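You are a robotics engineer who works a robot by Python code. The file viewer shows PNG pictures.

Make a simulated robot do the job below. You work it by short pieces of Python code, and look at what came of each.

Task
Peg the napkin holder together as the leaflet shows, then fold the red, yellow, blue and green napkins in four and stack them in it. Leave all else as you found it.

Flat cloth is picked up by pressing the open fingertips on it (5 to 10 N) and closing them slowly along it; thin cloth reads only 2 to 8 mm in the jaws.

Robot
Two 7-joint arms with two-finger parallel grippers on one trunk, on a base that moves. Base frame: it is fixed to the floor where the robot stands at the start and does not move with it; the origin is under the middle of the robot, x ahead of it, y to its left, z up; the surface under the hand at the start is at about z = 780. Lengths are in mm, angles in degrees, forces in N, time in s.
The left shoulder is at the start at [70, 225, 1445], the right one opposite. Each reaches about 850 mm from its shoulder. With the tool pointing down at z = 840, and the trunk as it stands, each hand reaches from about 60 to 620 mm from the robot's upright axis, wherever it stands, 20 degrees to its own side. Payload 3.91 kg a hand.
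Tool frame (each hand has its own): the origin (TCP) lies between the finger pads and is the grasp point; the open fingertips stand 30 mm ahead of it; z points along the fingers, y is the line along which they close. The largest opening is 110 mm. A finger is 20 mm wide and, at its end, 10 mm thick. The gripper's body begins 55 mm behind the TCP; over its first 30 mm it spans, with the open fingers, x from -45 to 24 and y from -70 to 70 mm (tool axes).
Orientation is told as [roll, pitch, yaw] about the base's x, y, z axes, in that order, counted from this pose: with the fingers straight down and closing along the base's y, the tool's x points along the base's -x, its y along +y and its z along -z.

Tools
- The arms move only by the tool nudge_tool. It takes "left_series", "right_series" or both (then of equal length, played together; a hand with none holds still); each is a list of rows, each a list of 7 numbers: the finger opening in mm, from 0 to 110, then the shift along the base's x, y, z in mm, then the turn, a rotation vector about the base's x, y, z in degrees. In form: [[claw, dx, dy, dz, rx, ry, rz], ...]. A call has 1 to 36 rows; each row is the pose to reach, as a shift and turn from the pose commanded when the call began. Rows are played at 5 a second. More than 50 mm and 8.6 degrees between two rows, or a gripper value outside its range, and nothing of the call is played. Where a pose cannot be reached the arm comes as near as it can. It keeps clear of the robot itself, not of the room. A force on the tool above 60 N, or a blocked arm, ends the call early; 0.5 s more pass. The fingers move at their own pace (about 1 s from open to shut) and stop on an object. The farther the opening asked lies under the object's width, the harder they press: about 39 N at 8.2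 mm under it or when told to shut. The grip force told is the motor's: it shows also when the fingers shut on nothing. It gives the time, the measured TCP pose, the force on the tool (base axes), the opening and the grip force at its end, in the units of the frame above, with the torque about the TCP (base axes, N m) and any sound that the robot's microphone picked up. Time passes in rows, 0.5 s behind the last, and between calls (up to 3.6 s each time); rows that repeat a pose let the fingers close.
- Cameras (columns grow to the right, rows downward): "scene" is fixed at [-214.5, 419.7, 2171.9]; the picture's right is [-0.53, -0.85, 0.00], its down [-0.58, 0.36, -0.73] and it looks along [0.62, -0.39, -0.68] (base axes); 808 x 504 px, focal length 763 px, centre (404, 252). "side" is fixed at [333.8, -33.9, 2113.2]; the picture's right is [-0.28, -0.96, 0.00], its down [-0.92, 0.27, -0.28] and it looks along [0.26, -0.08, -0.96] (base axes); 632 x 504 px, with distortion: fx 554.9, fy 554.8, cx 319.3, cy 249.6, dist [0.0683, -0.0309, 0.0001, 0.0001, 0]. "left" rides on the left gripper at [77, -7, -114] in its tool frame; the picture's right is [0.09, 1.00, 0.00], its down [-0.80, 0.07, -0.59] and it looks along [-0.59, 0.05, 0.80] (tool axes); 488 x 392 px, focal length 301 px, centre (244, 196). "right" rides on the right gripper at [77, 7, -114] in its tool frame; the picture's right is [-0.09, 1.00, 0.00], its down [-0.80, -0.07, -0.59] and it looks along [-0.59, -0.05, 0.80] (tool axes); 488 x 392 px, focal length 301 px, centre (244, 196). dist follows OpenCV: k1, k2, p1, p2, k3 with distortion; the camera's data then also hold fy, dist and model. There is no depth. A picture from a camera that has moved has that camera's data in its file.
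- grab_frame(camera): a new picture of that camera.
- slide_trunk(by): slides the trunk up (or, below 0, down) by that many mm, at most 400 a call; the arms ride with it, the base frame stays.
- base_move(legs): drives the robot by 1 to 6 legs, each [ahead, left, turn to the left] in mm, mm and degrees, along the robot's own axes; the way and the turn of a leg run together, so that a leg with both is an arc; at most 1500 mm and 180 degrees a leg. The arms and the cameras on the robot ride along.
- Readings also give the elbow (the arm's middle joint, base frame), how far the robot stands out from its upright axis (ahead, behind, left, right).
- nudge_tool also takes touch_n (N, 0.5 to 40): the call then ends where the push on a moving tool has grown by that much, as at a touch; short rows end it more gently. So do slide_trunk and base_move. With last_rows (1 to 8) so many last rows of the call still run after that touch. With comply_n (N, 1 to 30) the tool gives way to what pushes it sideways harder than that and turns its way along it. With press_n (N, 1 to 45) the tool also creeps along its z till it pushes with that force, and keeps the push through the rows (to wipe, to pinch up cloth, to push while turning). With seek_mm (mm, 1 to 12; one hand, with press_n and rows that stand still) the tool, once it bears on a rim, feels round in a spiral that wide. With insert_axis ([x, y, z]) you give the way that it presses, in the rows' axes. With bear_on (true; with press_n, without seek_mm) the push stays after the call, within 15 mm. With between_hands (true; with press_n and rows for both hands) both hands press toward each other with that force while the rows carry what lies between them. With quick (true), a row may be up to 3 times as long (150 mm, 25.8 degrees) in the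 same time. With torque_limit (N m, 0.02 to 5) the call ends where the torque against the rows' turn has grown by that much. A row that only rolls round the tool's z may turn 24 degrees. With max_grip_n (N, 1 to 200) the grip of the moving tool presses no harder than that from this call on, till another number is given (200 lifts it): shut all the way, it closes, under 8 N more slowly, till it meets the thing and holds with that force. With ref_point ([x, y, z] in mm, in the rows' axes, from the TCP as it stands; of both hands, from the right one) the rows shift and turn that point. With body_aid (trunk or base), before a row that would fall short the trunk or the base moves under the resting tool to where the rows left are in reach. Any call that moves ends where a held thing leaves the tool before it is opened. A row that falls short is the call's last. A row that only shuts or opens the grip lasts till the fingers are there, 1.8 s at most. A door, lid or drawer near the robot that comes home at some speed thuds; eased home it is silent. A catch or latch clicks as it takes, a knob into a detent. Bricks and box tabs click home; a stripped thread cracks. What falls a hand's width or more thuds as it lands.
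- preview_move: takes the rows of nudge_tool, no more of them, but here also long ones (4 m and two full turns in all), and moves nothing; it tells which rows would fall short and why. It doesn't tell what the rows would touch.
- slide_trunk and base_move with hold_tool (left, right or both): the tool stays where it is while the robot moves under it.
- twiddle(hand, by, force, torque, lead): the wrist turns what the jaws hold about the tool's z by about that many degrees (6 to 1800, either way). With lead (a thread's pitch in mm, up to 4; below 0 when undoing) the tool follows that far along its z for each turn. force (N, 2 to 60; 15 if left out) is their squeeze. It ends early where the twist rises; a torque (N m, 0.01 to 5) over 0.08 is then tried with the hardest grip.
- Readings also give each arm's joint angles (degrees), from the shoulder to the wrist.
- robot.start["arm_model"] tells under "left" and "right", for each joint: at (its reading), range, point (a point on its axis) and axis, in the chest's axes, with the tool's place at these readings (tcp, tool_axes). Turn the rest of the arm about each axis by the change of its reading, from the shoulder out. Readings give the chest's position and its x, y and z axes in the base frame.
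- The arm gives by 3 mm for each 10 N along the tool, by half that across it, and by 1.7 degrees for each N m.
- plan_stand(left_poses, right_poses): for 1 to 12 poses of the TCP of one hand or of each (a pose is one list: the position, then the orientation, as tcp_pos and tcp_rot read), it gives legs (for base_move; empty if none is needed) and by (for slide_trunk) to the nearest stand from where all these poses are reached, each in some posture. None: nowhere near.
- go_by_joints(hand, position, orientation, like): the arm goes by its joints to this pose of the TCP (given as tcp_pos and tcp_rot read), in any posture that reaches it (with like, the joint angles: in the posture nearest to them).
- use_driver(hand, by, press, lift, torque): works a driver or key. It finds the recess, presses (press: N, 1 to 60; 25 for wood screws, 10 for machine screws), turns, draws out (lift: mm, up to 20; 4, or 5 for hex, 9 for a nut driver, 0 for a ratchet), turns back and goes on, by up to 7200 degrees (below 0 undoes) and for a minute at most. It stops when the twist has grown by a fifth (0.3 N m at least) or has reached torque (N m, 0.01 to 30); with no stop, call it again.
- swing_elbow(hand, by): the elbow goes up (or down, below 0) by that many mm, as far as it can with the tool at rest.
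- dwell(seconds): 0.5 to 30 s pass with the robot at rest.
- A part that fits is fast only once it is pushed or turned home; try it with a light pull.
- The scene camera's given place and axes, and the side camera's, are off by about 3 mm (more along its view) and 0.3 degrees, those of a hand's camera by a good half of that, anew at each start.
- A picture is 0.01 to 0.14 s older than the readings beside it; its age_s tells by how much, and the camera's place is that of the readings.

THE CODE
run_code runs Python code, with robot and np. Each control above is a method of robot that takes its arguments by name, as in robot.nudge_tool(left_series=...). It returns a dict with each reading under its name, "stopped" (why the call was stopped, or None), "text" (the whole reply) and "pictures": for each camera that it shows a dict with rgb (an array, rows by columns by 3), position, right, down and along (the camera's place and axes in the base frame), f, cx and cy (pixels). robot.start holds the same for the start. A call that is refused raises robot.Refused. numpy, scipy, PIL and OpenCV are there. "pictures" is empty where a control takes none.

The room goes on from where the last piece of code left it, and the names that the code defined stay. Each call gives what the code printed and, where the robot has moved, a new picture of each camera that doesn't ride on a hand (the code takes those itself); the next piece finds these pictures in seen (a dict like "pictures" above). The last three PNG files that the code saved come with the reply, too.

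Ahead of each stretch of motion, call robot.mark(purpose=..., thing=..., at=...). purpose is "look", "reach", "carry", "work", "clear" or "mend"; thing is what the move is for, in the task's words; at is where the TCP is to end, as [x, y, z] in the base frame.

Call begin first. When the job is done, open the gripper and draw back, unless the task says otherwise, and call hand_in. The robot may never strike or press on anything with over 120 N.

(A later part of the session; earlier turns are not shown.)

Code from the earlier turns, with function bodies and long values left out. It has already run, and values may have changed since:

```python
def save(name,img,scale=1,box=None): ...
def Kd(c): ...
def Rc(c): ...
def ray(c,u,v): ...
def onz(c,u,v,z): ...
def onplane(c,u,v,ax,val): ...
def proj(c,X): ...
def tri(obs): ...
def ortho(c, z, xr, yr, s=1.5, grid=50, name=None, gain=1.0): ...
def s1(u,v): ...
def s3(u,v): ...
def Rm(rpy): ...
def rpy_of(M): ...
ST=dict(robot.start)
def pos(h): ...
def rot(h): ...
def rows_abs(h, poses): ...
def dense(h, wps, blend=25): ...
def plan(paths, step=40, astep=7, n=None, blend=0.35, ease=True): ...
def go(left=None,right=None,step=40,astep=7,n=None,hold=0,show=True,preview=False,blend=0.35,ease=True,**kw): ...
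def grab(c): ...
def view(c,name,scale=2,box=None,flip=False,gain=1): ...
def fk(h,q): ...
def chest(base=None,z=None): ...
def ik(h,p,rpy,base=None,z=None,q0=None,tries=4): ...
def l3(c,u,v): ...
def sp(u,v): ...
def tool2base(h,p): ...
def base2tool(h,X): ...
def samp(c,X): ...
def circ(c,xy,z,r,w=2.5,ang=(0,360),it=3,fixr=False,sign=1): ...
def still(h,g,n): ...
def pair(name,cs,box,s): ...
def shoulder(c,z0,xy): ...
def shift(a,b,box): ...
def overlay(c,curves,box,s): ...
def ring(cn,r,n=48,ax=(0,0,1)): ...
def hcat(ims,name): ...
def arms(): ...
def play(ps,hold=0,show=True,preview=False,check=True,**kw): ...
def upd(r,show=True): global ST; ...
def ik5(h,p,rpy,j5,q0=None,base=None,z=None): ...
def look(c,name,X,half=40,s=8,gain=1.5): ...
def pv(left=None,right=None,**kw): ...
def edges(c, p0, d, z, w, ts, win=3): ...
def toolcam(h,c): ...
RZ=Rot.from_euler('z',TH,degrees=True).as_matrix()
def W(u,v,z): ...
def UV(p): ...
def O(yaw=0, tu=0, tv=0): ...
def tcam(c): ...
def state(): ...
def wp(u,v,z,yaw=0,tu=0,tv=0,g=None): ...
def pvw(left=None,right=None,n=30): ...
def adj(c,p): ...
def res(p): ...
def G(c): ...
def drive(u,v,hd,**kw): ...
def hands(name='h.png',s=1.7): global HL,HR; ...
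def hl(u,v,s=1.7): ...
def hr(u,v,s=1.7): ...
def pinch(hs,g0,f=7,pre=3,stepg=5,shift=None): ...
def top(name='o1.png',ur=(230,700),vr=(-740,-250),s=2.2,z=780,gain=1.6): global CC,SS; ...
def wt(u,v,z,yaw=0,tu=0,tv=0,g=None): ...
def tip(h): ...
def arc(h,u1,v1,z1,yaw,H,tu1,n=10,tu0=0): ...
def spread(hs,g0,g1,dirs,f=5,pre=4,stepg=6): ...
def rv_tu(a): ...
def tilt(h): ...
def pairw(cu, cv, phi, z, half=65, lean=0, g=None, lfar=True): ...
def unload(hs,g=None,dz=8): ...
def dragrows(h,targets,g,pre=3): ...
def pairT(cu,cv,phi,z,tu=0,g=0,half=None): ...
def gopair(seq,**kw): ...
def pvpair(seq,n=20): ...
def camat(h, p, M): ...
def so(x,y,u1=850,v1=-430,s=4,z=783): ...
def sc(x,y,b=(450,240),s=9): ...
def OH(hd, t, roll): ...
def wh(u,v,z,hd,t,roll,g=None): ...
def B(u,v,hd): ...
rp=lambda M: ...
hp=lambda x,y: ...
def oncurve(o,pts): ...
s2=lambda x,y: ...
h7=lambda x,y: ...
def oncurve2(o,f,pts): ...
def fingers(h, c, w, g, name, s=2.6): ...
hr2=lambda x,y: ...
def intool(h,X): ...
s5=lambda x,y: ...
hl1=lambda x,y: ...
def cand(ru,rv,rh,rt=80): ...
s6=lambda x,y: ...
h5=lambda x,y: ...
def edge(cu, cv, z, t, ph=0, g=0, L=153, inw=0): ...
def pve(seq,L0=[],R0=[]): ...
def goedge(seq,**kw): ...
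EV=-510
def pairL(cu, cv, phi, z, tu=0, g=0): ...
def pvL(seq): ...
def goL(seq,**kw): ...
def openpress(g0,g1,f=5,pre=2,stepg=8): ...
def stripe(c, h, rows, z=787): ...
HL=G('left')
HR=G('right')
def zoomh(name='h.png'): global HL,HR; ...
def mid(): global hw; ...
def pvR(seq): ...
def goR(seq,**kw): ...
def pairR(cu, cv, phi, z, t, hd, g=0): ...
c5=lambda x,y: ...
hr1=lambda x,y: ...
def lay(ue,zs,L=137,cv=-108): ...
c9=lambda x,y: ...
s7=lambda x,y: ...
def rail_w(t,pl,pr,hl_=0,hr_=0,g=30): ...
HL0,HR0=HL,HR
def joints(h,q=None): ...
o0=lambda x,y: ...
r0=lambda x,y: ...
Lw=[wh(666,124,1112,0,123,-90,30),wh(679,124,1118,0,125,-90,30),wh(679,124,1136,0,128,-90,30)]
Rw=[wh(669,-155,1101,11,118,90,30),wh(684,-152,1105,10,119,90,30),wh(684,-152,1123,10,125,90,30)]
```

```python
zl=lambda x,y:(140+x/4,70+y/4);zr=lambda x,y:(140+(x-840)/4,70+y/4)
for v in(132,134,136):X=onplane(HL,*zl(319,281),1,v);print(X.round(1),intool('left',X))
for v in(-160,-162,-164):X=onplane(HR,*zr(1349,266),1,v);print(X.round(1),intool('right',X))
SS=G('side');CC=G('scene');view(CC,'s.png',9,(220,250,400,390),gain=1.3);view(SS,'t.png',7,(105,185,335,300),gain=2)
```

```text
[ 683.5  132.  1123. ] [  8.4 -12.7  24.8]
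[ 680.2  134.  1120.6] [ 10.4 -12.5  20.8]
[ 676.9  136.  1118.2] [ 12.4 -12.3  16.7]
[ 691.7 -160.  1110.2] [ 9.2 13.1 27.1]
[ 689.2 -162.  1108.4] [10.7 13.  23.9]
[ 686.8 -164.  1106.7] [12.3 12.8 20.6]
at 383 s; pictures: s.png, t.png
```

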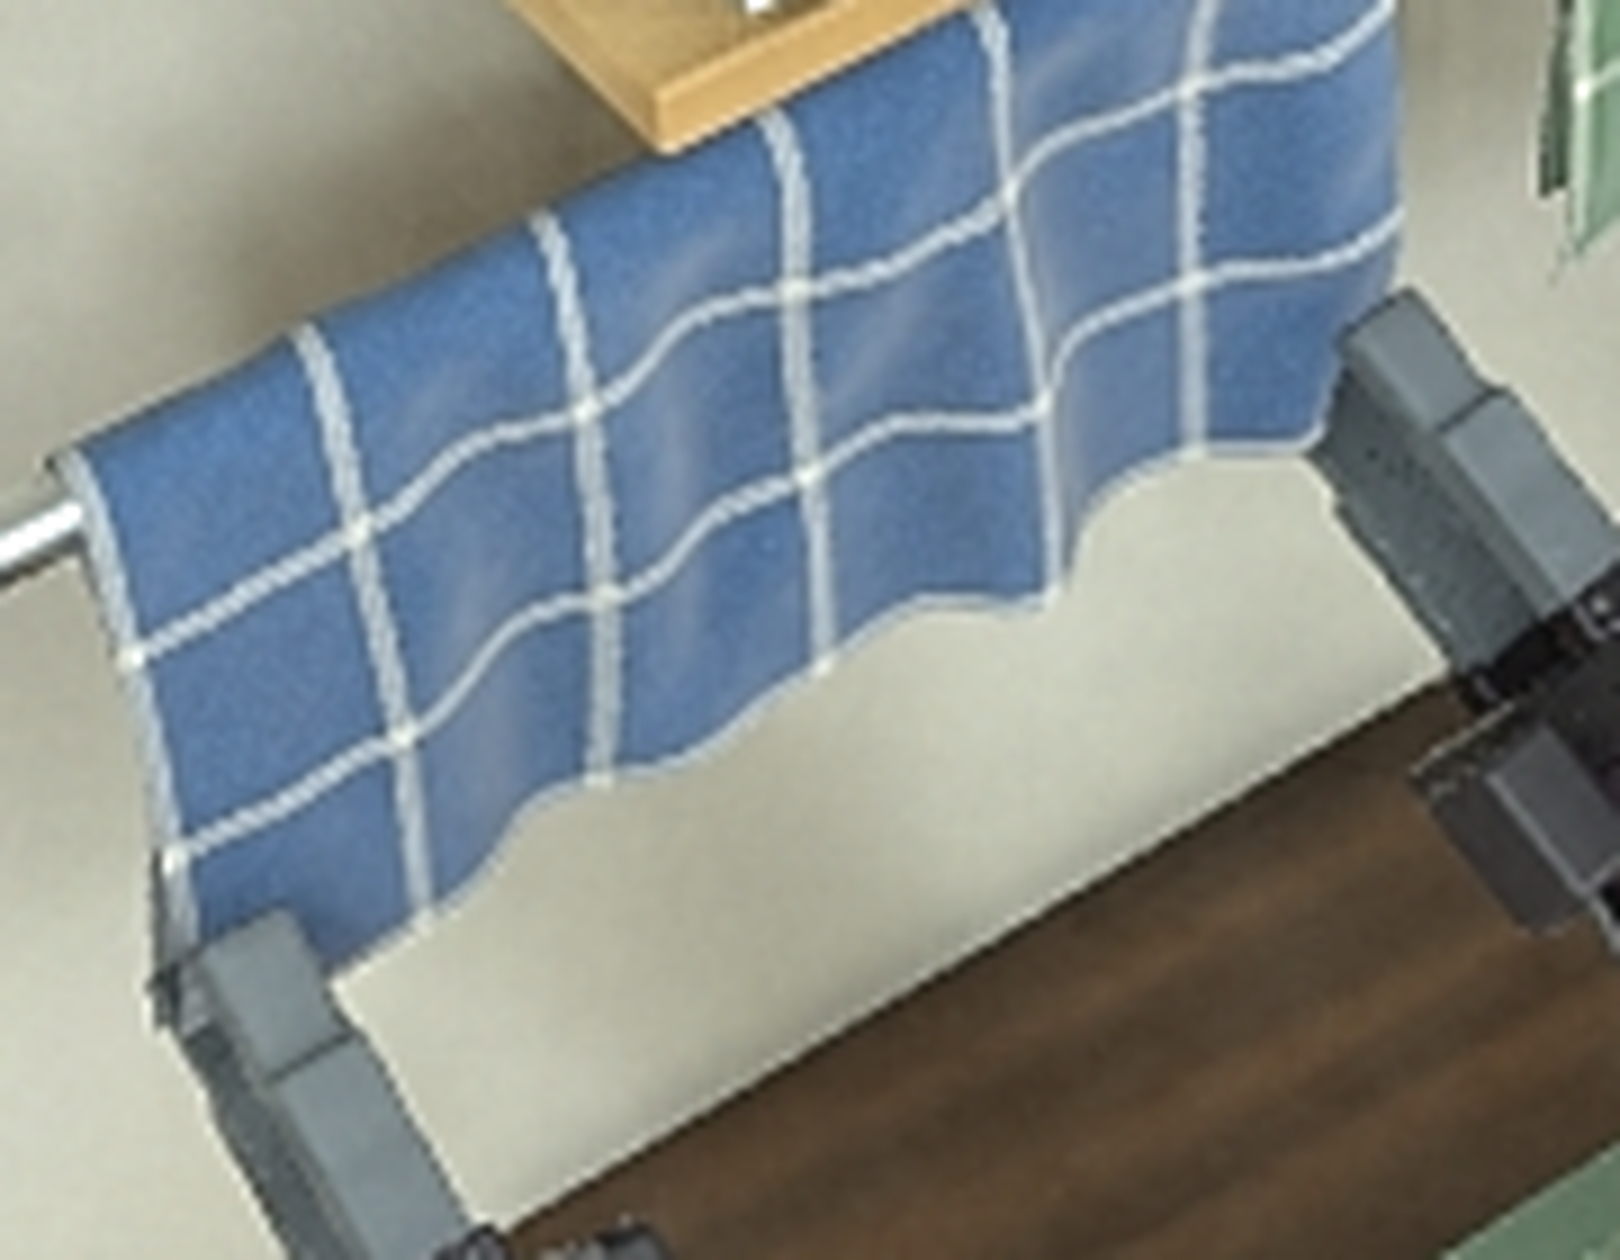

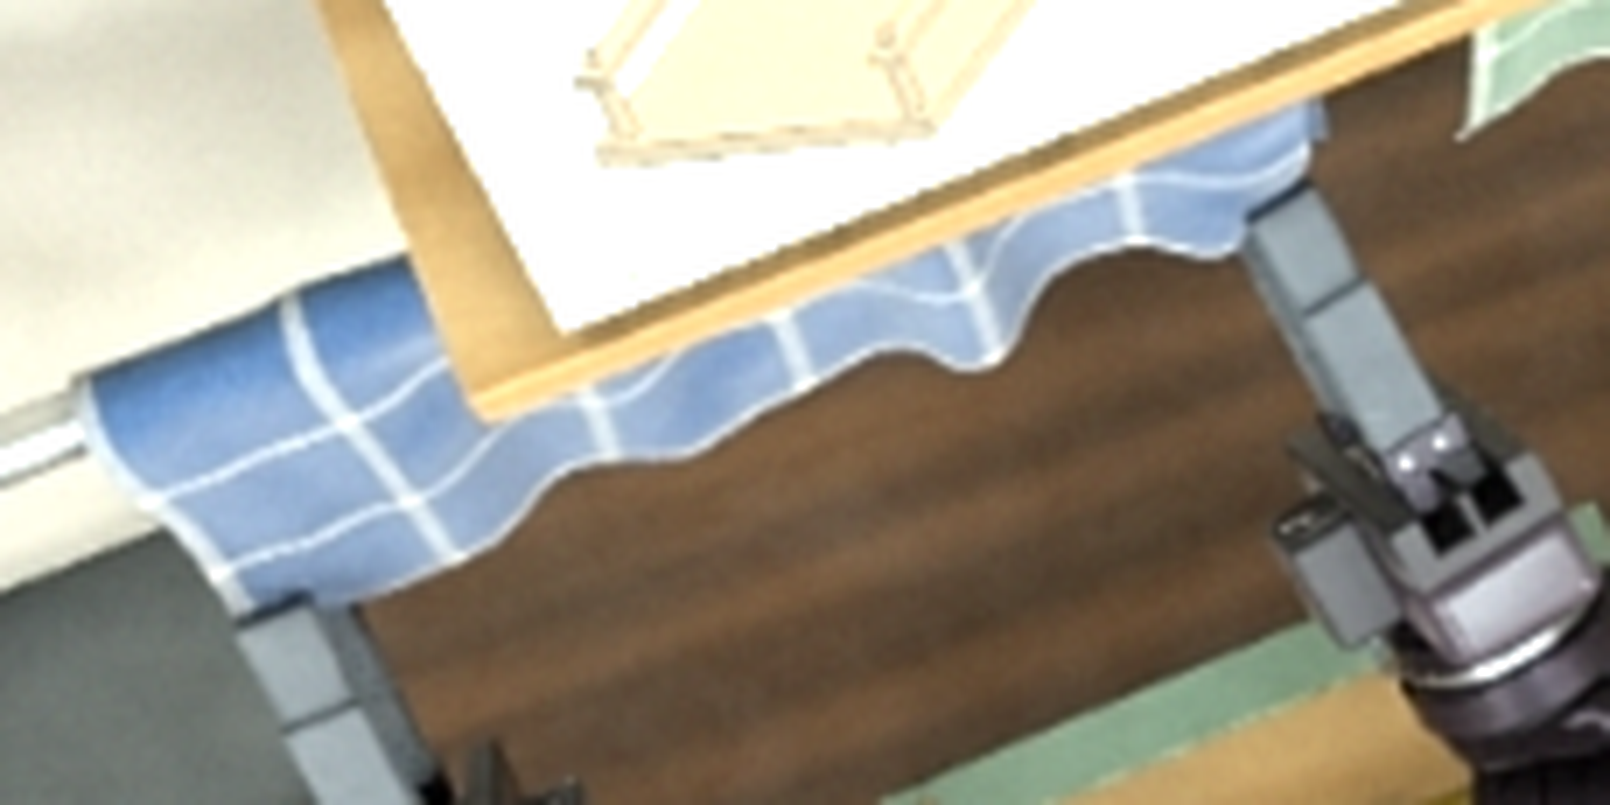

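```python
go(left=[wh(679,124,1135,0,128,-90,46)],right=[wh(684,-152,1122,10,125,90,46)],n=2,show=False)
go(left=[wh(684,124,1136,0,128,-90,46)],right=[wh(688.5,-151.5,1123,10,125,90,46)],n=2,show=False);zoomh()
```

```text
stops so far : 3
   stops so far : 3
at 384 s; pictures: scene, side, h.png
```

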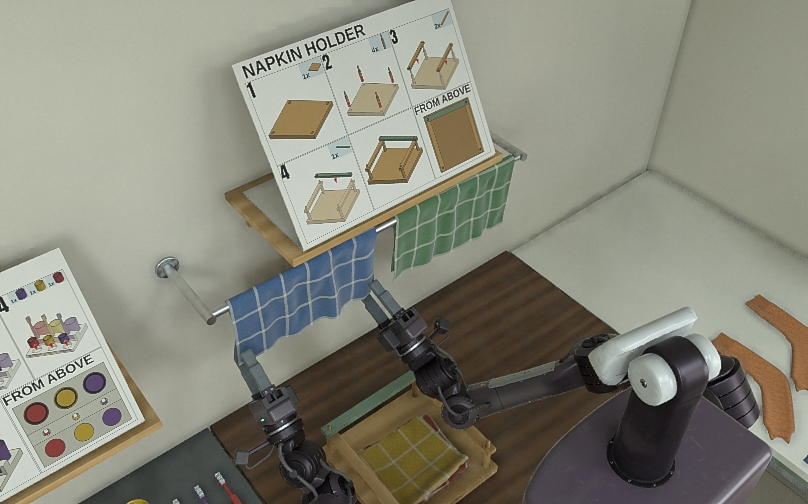

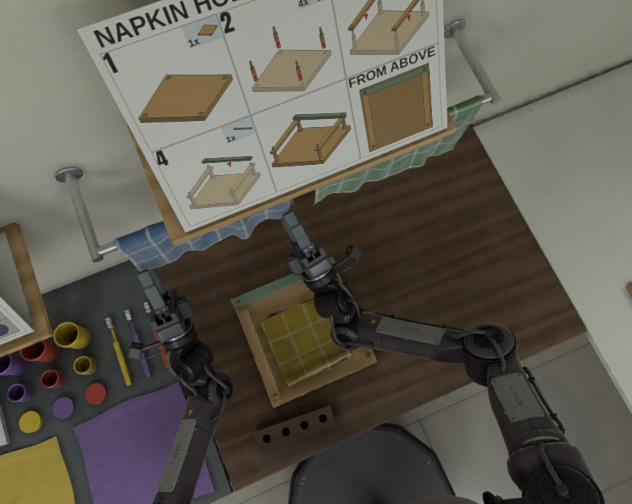

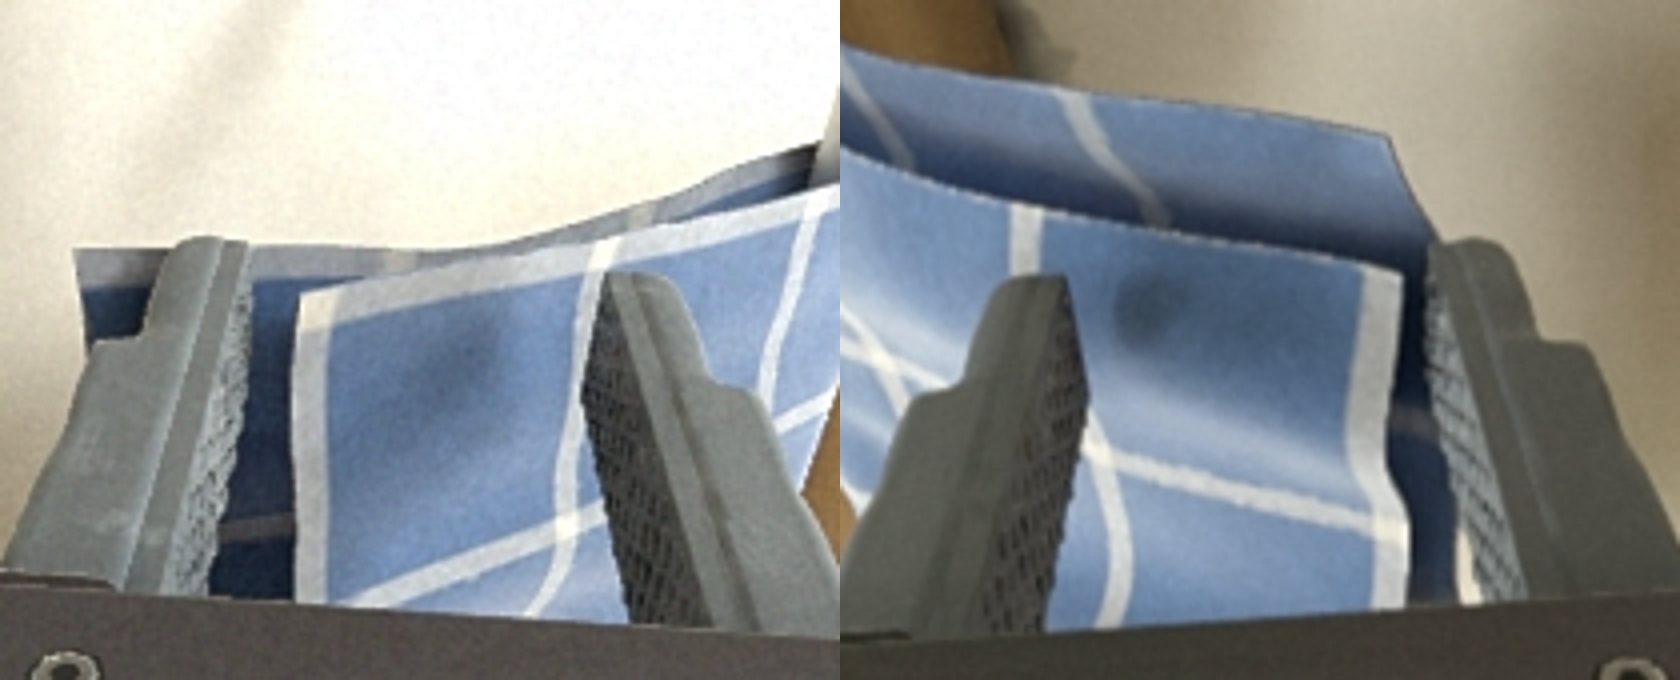

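```python
print(((proj(HL,np.array([677.4,134.3,1111.4]))-(140,70))*4).round(),intool('left',[677.4,134.3,1111.4]),((proj(HR,np.array([686,-162,1098.3]))-(140,70))*4+(840,0)).round(),intool('right',[686,-162,1098.3]))
for z in(1110,1112,1114,1116):X=onz(HL,*zl(300,293),z);print(X.round(1),intool('left',X))
for z in(1097,1099,1101,1103):X=onz(HR,*zr(1402,273),z);print(X.round(1),intool('right',X))
for h,c_ in(('left',HL),('right',HR)):
    M=RZ.T@Rm(rot(h));print([((proj(c_,UV(pos(h))+M@np.array([10,y,30.]))-(140,70))*4).round().tolist() for y in(-23,23)])
```

```text
[292. 323.] [ 10.4 -14.8   9.5] [1397.  310.] [10.5 17.9 12.1]
[ 673.9  140.  1110. ] [ 16.1 -13.8   5.9]
[ 676.8  138.2 1112. ] [ 14.4 -14.    9.4]
[ 679.7  136.4 1114. ] [ 12.6 -14.2  12.9]
[ 682.6  134.7 1116. ] [ 10.8 -14.4  16.4]
[ 686.  -167.6 1097. ] [15.9 18.4 10.6]
[ 689.1 -165.  1099. ] [14.  18.8 14.6]
[ 692.2 -162.5 1101. ] [12.  19.1 18.7]
[ 695.4 -159.9 1103. ] [10.  19.5 22.7]
[[241.0, 246.0], [593.0, 275.0]]
[[231.0, 274.0], [584.0, 246.0]]
at 384 s; pictures: none, as the robot has not moved
```

```python
go(left=[wh(684,127,1136,0,128,-90,38),wh(683,127,1135,0,128,-90,0)],right=[wh(689,-154.5,1123,10,125,90,38),wh(688,-154.5,1122,10,125,90,0)],n=6,hold=1,ease=False,show=False);state();zoomh()
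print({k:v for k,v in ST.items() if 'grip' in k})
```

```text
stops so far : 3
left uvz [ 658.2  127.2 1116.4] rot [ 1.278e+02  1.000e-01 -8.270e+01] gap 1.7 F [ 0.2  2.6 -3.3] q [36, 32, -64, 75, 67, 8, -44]
right uvz [ 663.8 -159.4 1104.9] rot [-1.249e+02 -1.000e-01  1.072e+02] gap 1.7 F [2.  0.2 2.3] q [48, 18, -87, 66, 73, -3, -41]
base uv [ -5. -99.] heading 7.4 chest z 1274.0
{'left_grip_force': 39.5, 'right_grip_force': 39.9}
at 392 s; pictures: scene, side, h.png
```

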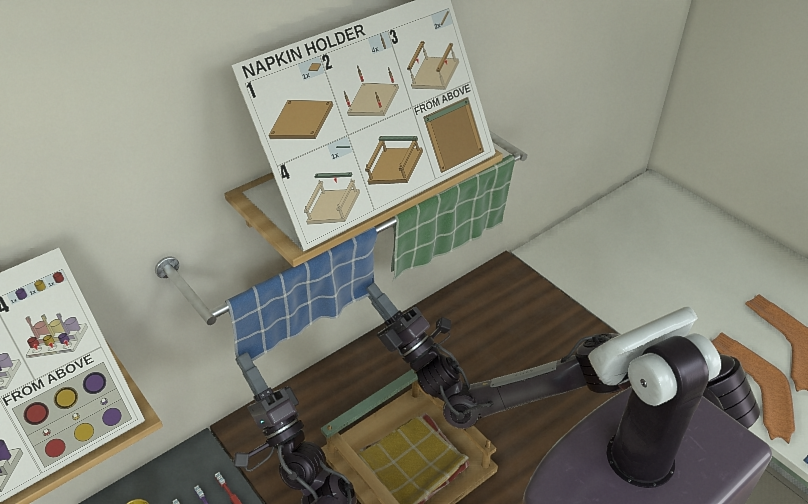

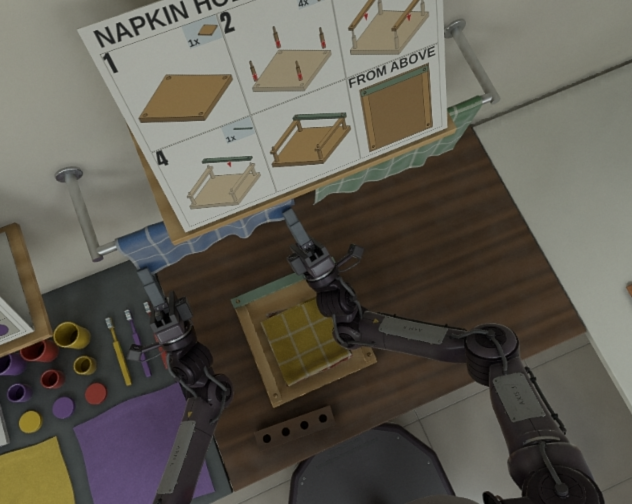

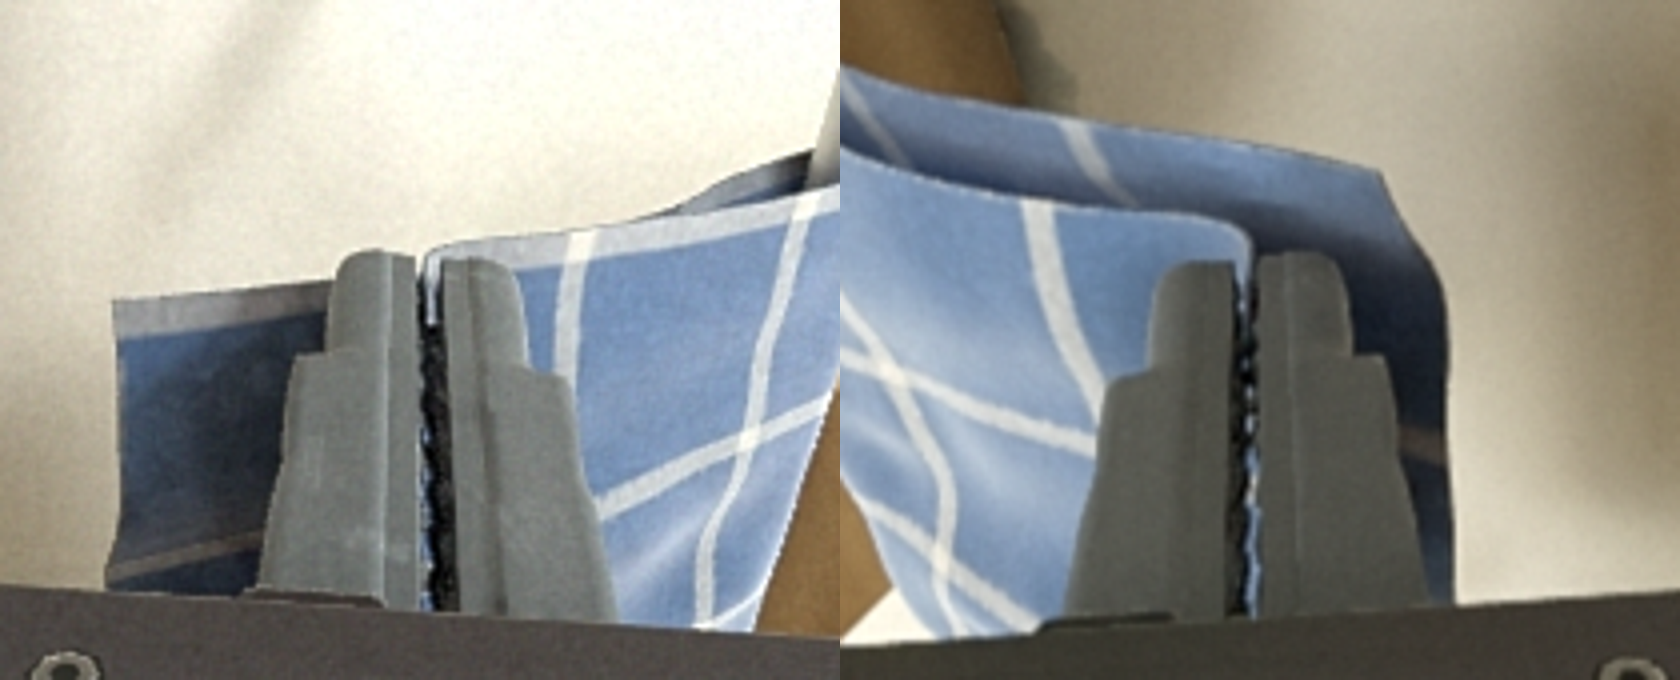

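```python
BV=-14
seq=[(640,BV,1128,115,0,0,143),(570,BV,1105,95,0,0,145),(515,BV,1085,82,0,0,146)]
print(pve(seq))
robot.mark(purpose='carry',thing='blue napkin',at=list(map(float,edge(415,BV,1235,82)[1][0])))
goedge(seq,step=25,astep=6,show=False);state()
r=upd(robot.slide_trunk(by=150),show=False);print(r['stopped']);state();hands()
```

```text
every row is in reach
   stops so far : 3
left uvz [ 485.9  132.5 1089.9] rot [ 82.   0. -83.] gap 1.7 F [ 0.7 -0.1 -1.3] q [20, 71, -66, 136, 56, -41, -54]
right uvz [ 485.  -159.1 1088.9] rot [-82.1  -0.3  97.1] gap 1.7 F [ 1.8 -0.4  2.5] q [12, 20, -64, 126, 74, -34, -105]
base uv [ -5. -99.] heading 7.4 chest z 1274.9
   stops so far : 3
None
left uvz [ 486.1  132.9 1239.1] rot [ 82.   -0.1 -83. ] gap 1.7 F [ 0.3  0.6 -2. ] q [21, 71, -67, 136, 56, -41, -54]
right uvz [ 485.2 -159.2 1238.3] rot [-82.    0.   97.1] gap 1.7 F [ 3.3 -1.2  2.7] q [12, 19, -64, 126, 74, -34, -106]
base uv [ -5. -99.] heading 7.4 chest z 1424.4
at 396 s; pictures: scene, side, h.png
```

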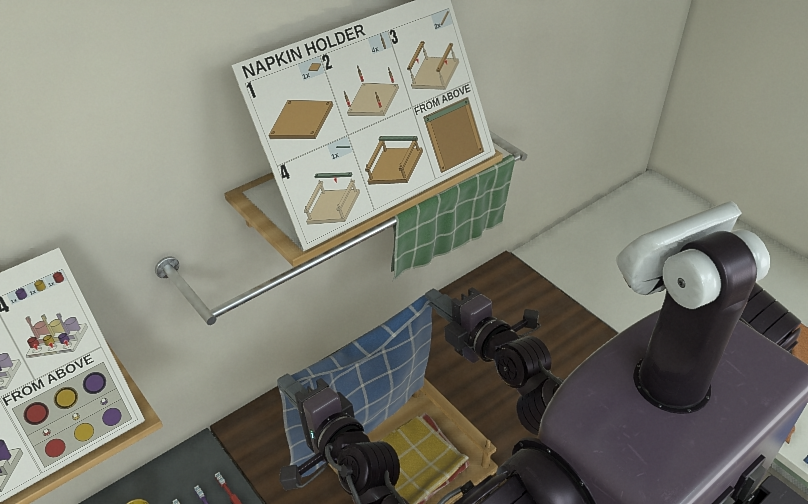

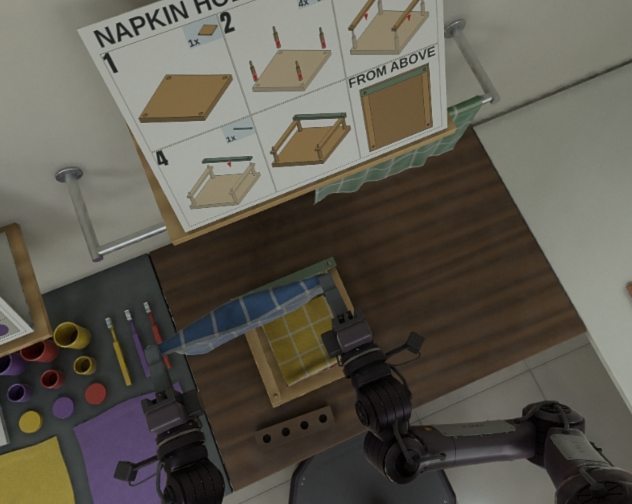

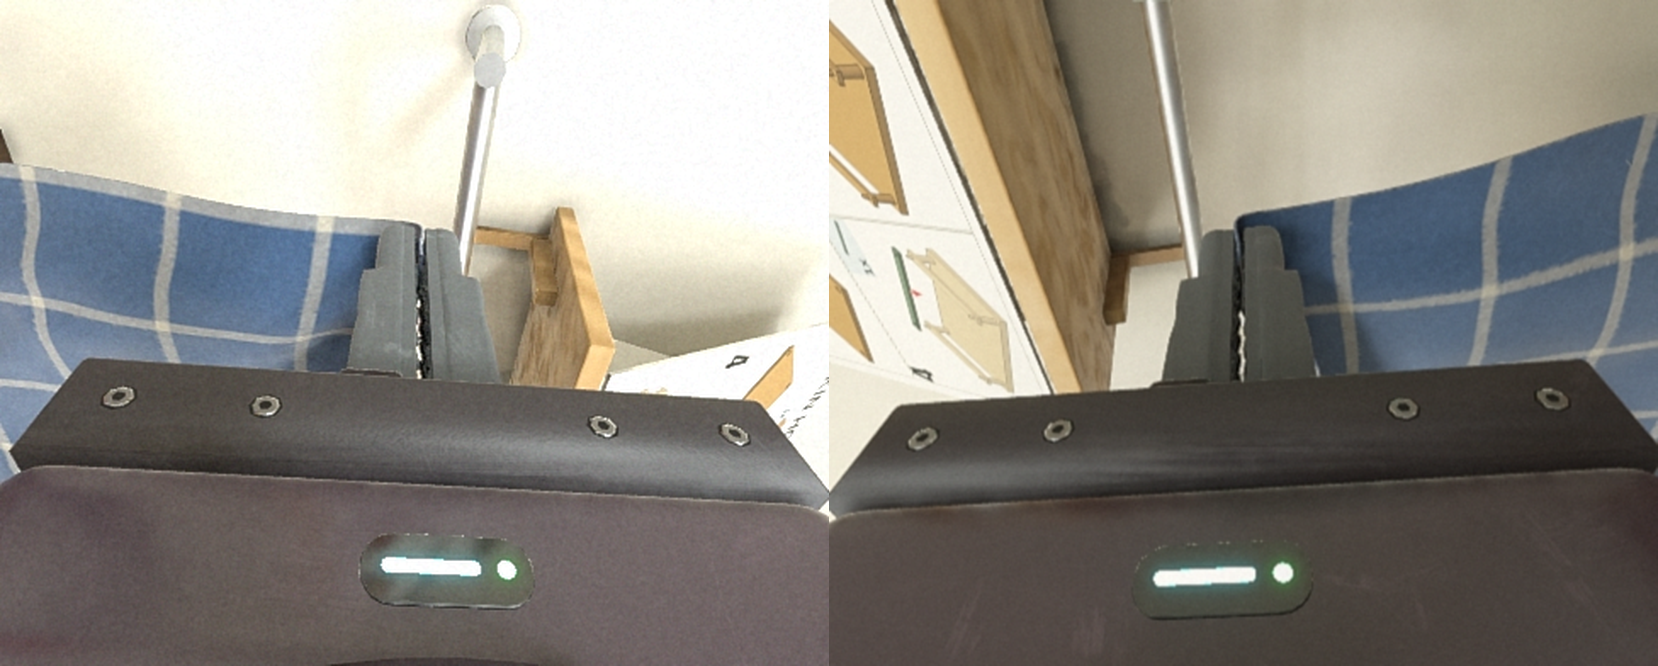

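```python
top('t0.png',(300,700),(-300,260),2.2,815,1.6)
robot.mark(purpose='carry',thing='blue napkin',at=list(map(float,W(520,-640,1238))))
drive(41,-386,-22.5);state();print(tip('left'),tip('right'))
SS=G('side');CC=G('scene');view(CC,'s.png',4,(380,130,700,430),gain=1.3)
for u0 in(425,):
    print(pve([(500,-510,1170,76,-8,0,148,0),(455,-510,1115,73,0,0,148,9),(u0,-510,1097,75,0,0,148,11),(u0+60,-510,1050,68,0,0,148,9),(u0+200,-510,930,50,0,0,148,3),(u0+100,-510,890,45),(u0+30,-510,797,45)]))
```

```text
stops so far : 3
drive None
left uvz [ 584.8 -362.8 1240.1] rot [  82.    0. -106.] gap 1.7 F [-0.9  1.3 -1.5] q [21, 71, -67, 136, 56, -41, -54]
right uvz [ 469.3 -631.5 1238.8] rot [-82.   -0.1  74. ] gap 1.7 F [ 1.8 -3.   1.7] q [12, 20, -64, 126, 74, -34, -106]
base uv [  42. -385.] heading -15.7 chest z 1424.4
[ 612.19411146 -374.38696422 1235.92480697] [ 496.6865173  -643.10611658 1234.62481333]
left hand would fall short: row 5, 6, 7, 8, 9, 10, 11, 12, 13 (row 5: the arm would meet the robot's body; short by 20.0 mm and 3.0 degrees; another posture of the arm reaches the last pose; with body
at 402 s; pictures: scene, side, t0.png, s.png
```

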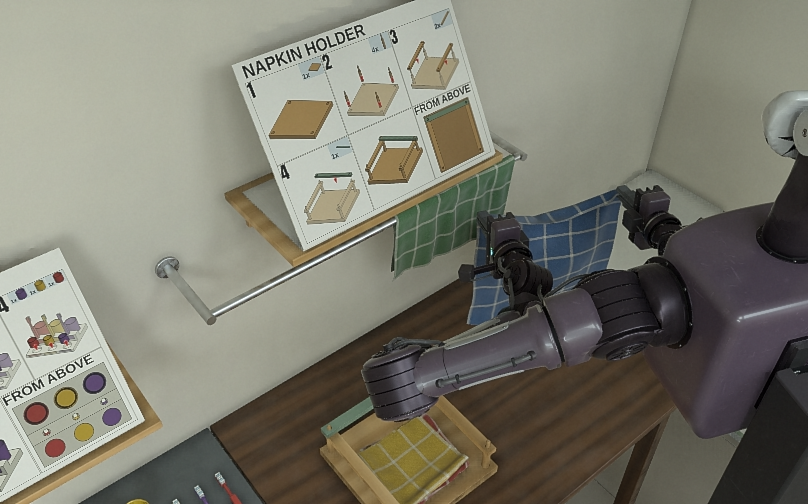

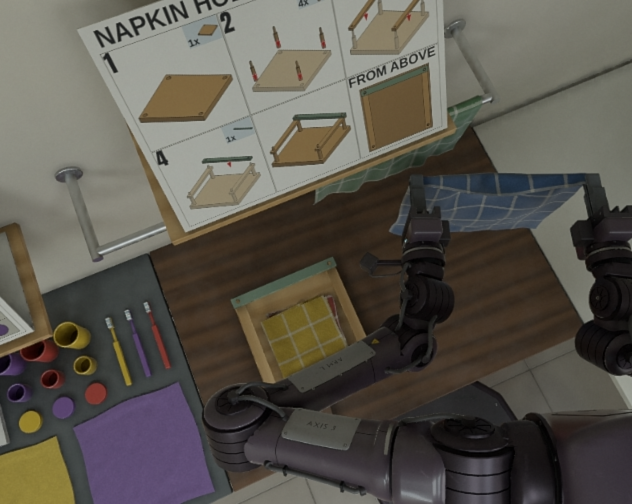

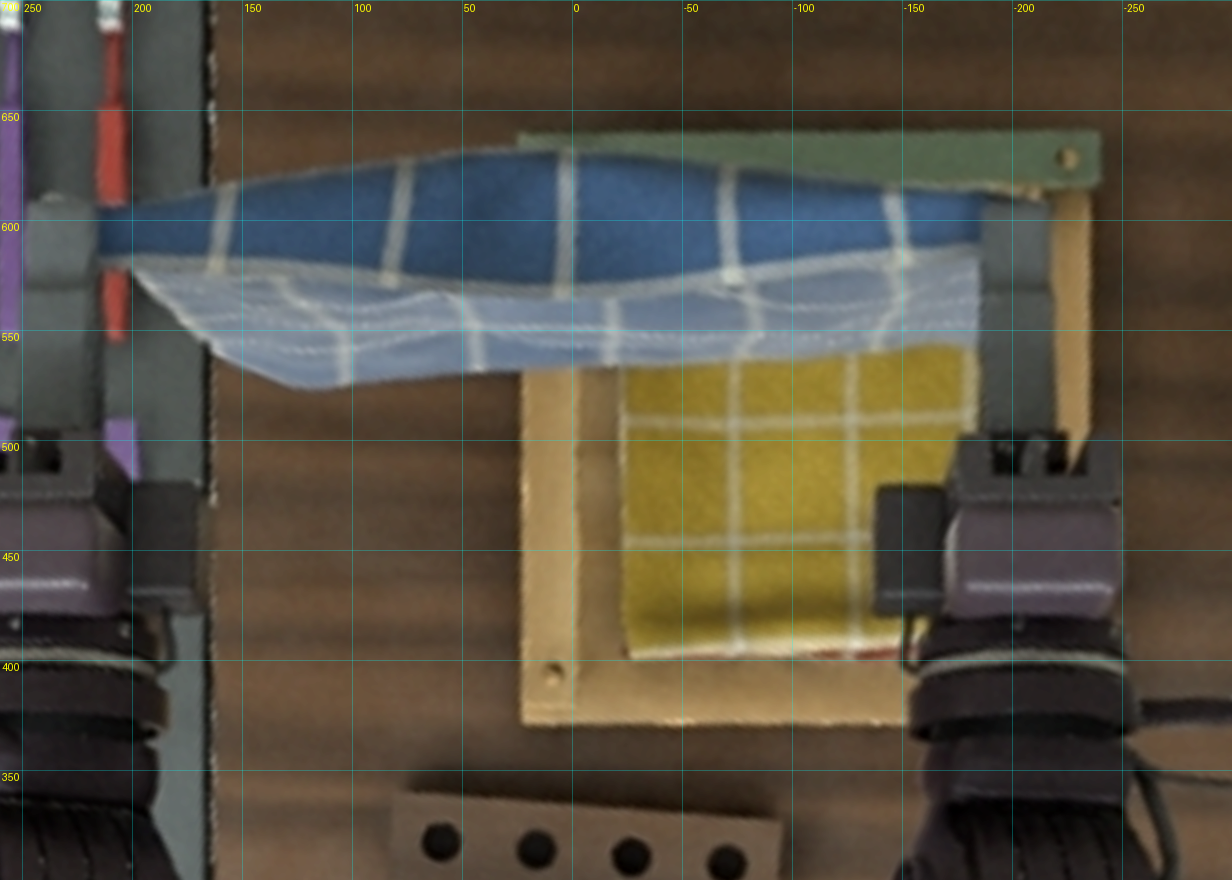

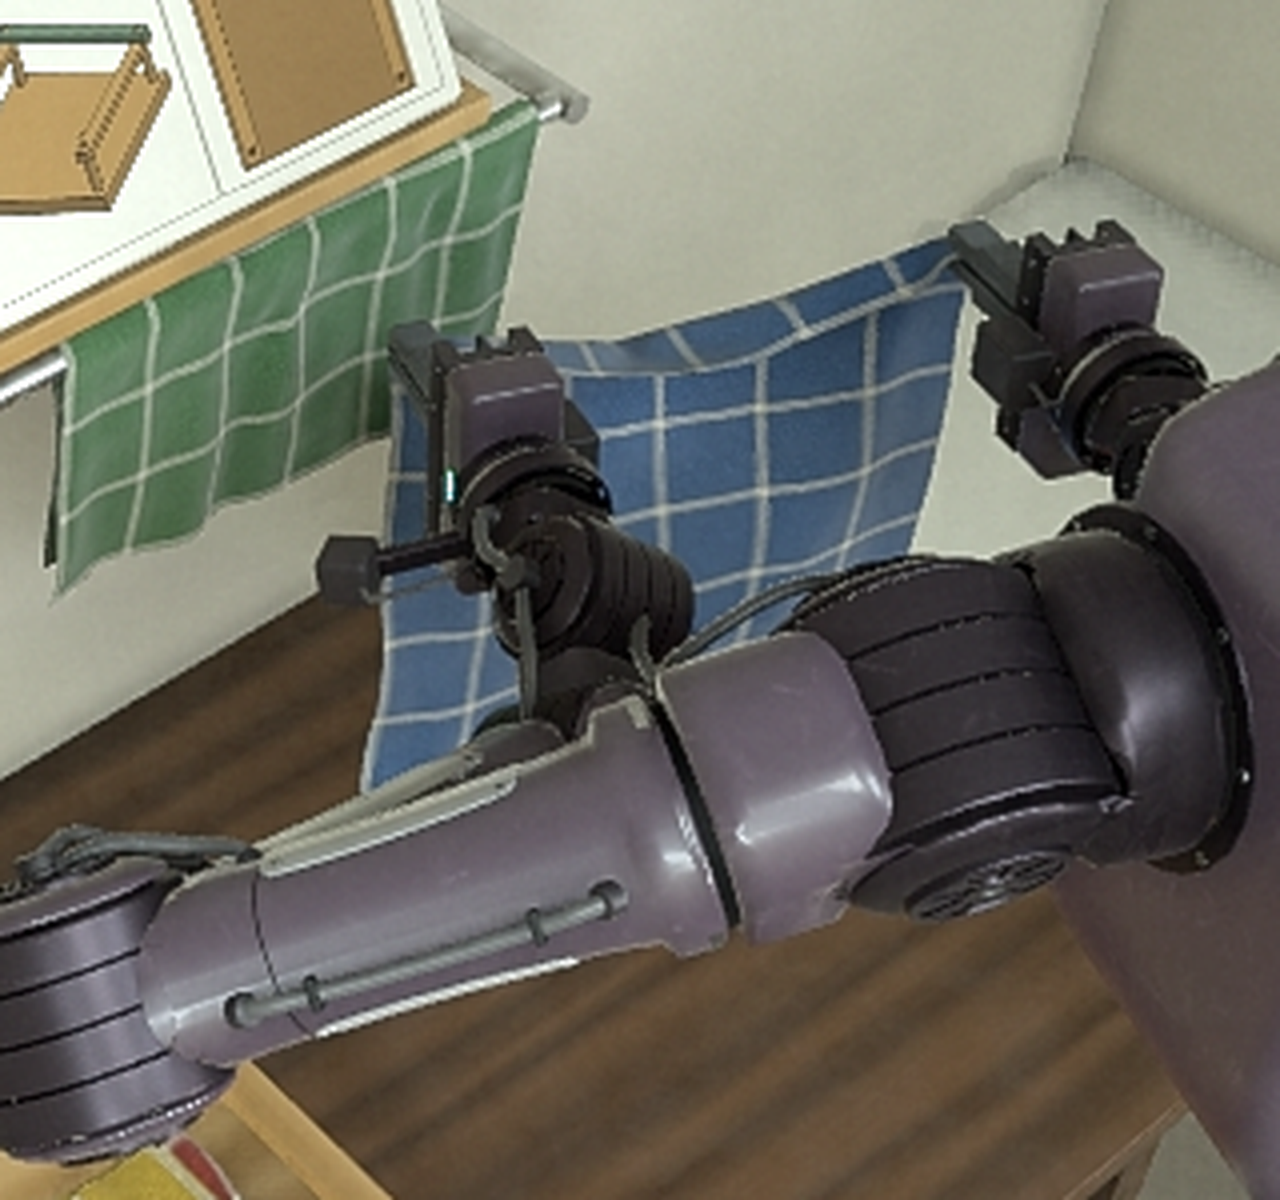

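```python
view(SS,'t.png',5,(370,150,630,290),gain=2)
for u0,inw in[(425,11),(440,11),(450,11)]:
    print(u0,pve([(545,-510,1150,78,-15,0,148,0),(500,-510,1112,76,-4,0,148,7),(u0,-510,1097,75,0,0,148,inw),(u0+11,-510,1078,74,0,0,148,inw),(u0+60,-510,1050,68,0,0,148,9),(u0+200,-510,930,50,0,0,148,3),(u0+100,-510,890,45),(u0+30,-510,797,45)]))
```

```text
425 every row is in reach
440 every row is in reach
450 every row is in reach
at 403 s; pictures: scene, side, t.png
```

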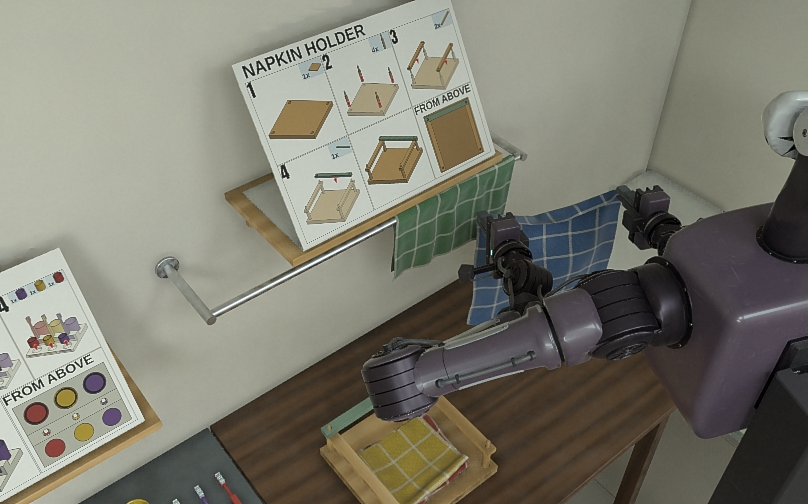

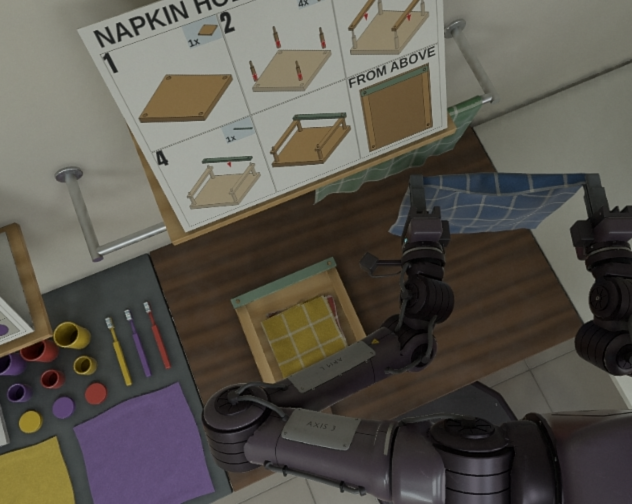

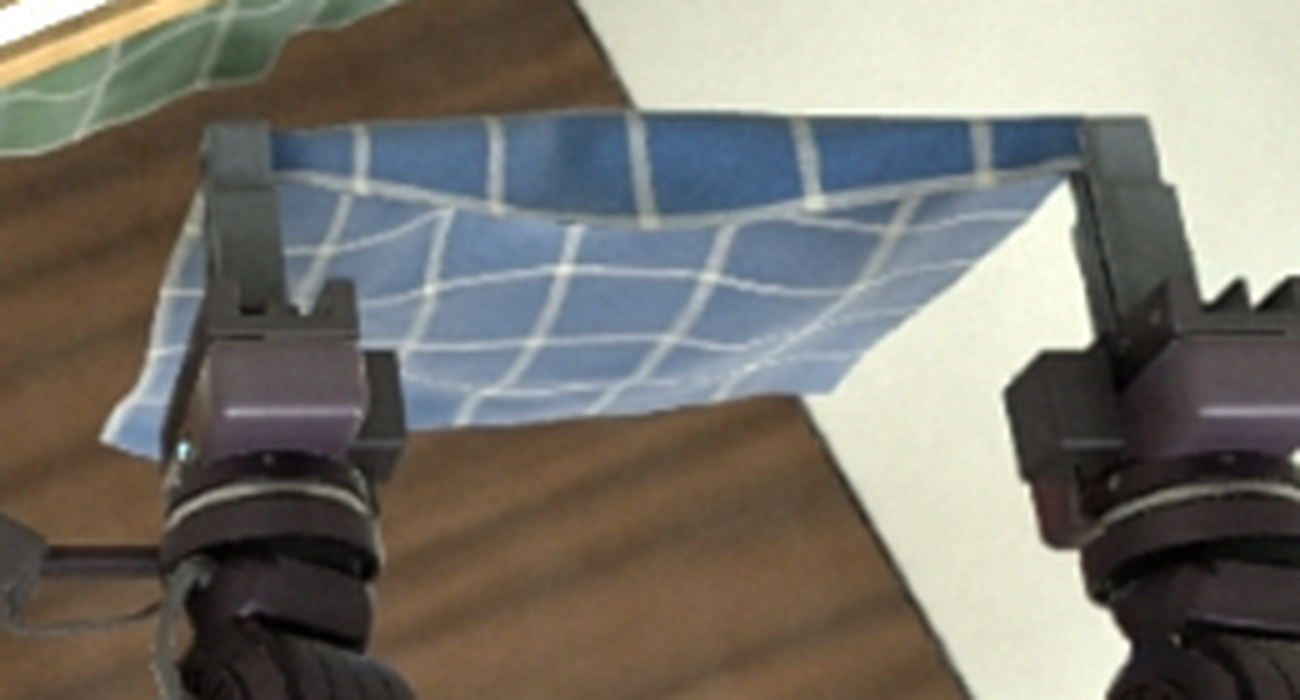

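```python
X,e=tri([(SS,370+98/5,150+440/5),(CC,380+361/4,130+792/4)]);print(X,e,tip('left')[2]-X[2])
Lh=float(np.clip(tip('left')[2]-X[2],290,310));d=Lh-301;L=149
robot.mark(purpose='work',thing='blue napkin',at=list(map(float,edge(622,EV,924,48)[1][0])))
goedge([(545,EV,1150,78,-15,0,148,0),(500,EV,1114+d,76,-4,0,L,7),(455,EV,1106+d,75,0,0,L,9),(425,EV,1097+d,75,0,0,L,11),(436,EV,1078+d,74,0,0,L,11),(485,EV,1050+d,68,0,0,L,9),(550,EV,993+d,58,0,0,L,6),(620,EV,926+d,48,0,0,L,2)],step=18,show=False);state()
top('t.png',(330,760),(-760,-260),2.2,782,1.7);hands()
```

```text
[ 601.4 -357.6  933.4] [0.1, 0.1] 302.5248069711978
   stops so far : 3
left uvz [ 597.1 -359.7  947.6] rot [ 47.8  -0.1 -85.2] gap 1.7 F [-0.9  0.3 -0.1] q [-8, 19, -29, 97, 37, -44, -69]
right uvz [ 596.7 -658.5  948. ] rot [-48.2   0.   99.4] gap 1.7 F [ 0.7 -1.8  1.8] q [30, 22, -56, 73, -9, -30, -43]
base uv [  42. -385.] heading -15.7 chest z 1425.1
at 410 s; pictures: scene, side, t.png, h.png
```

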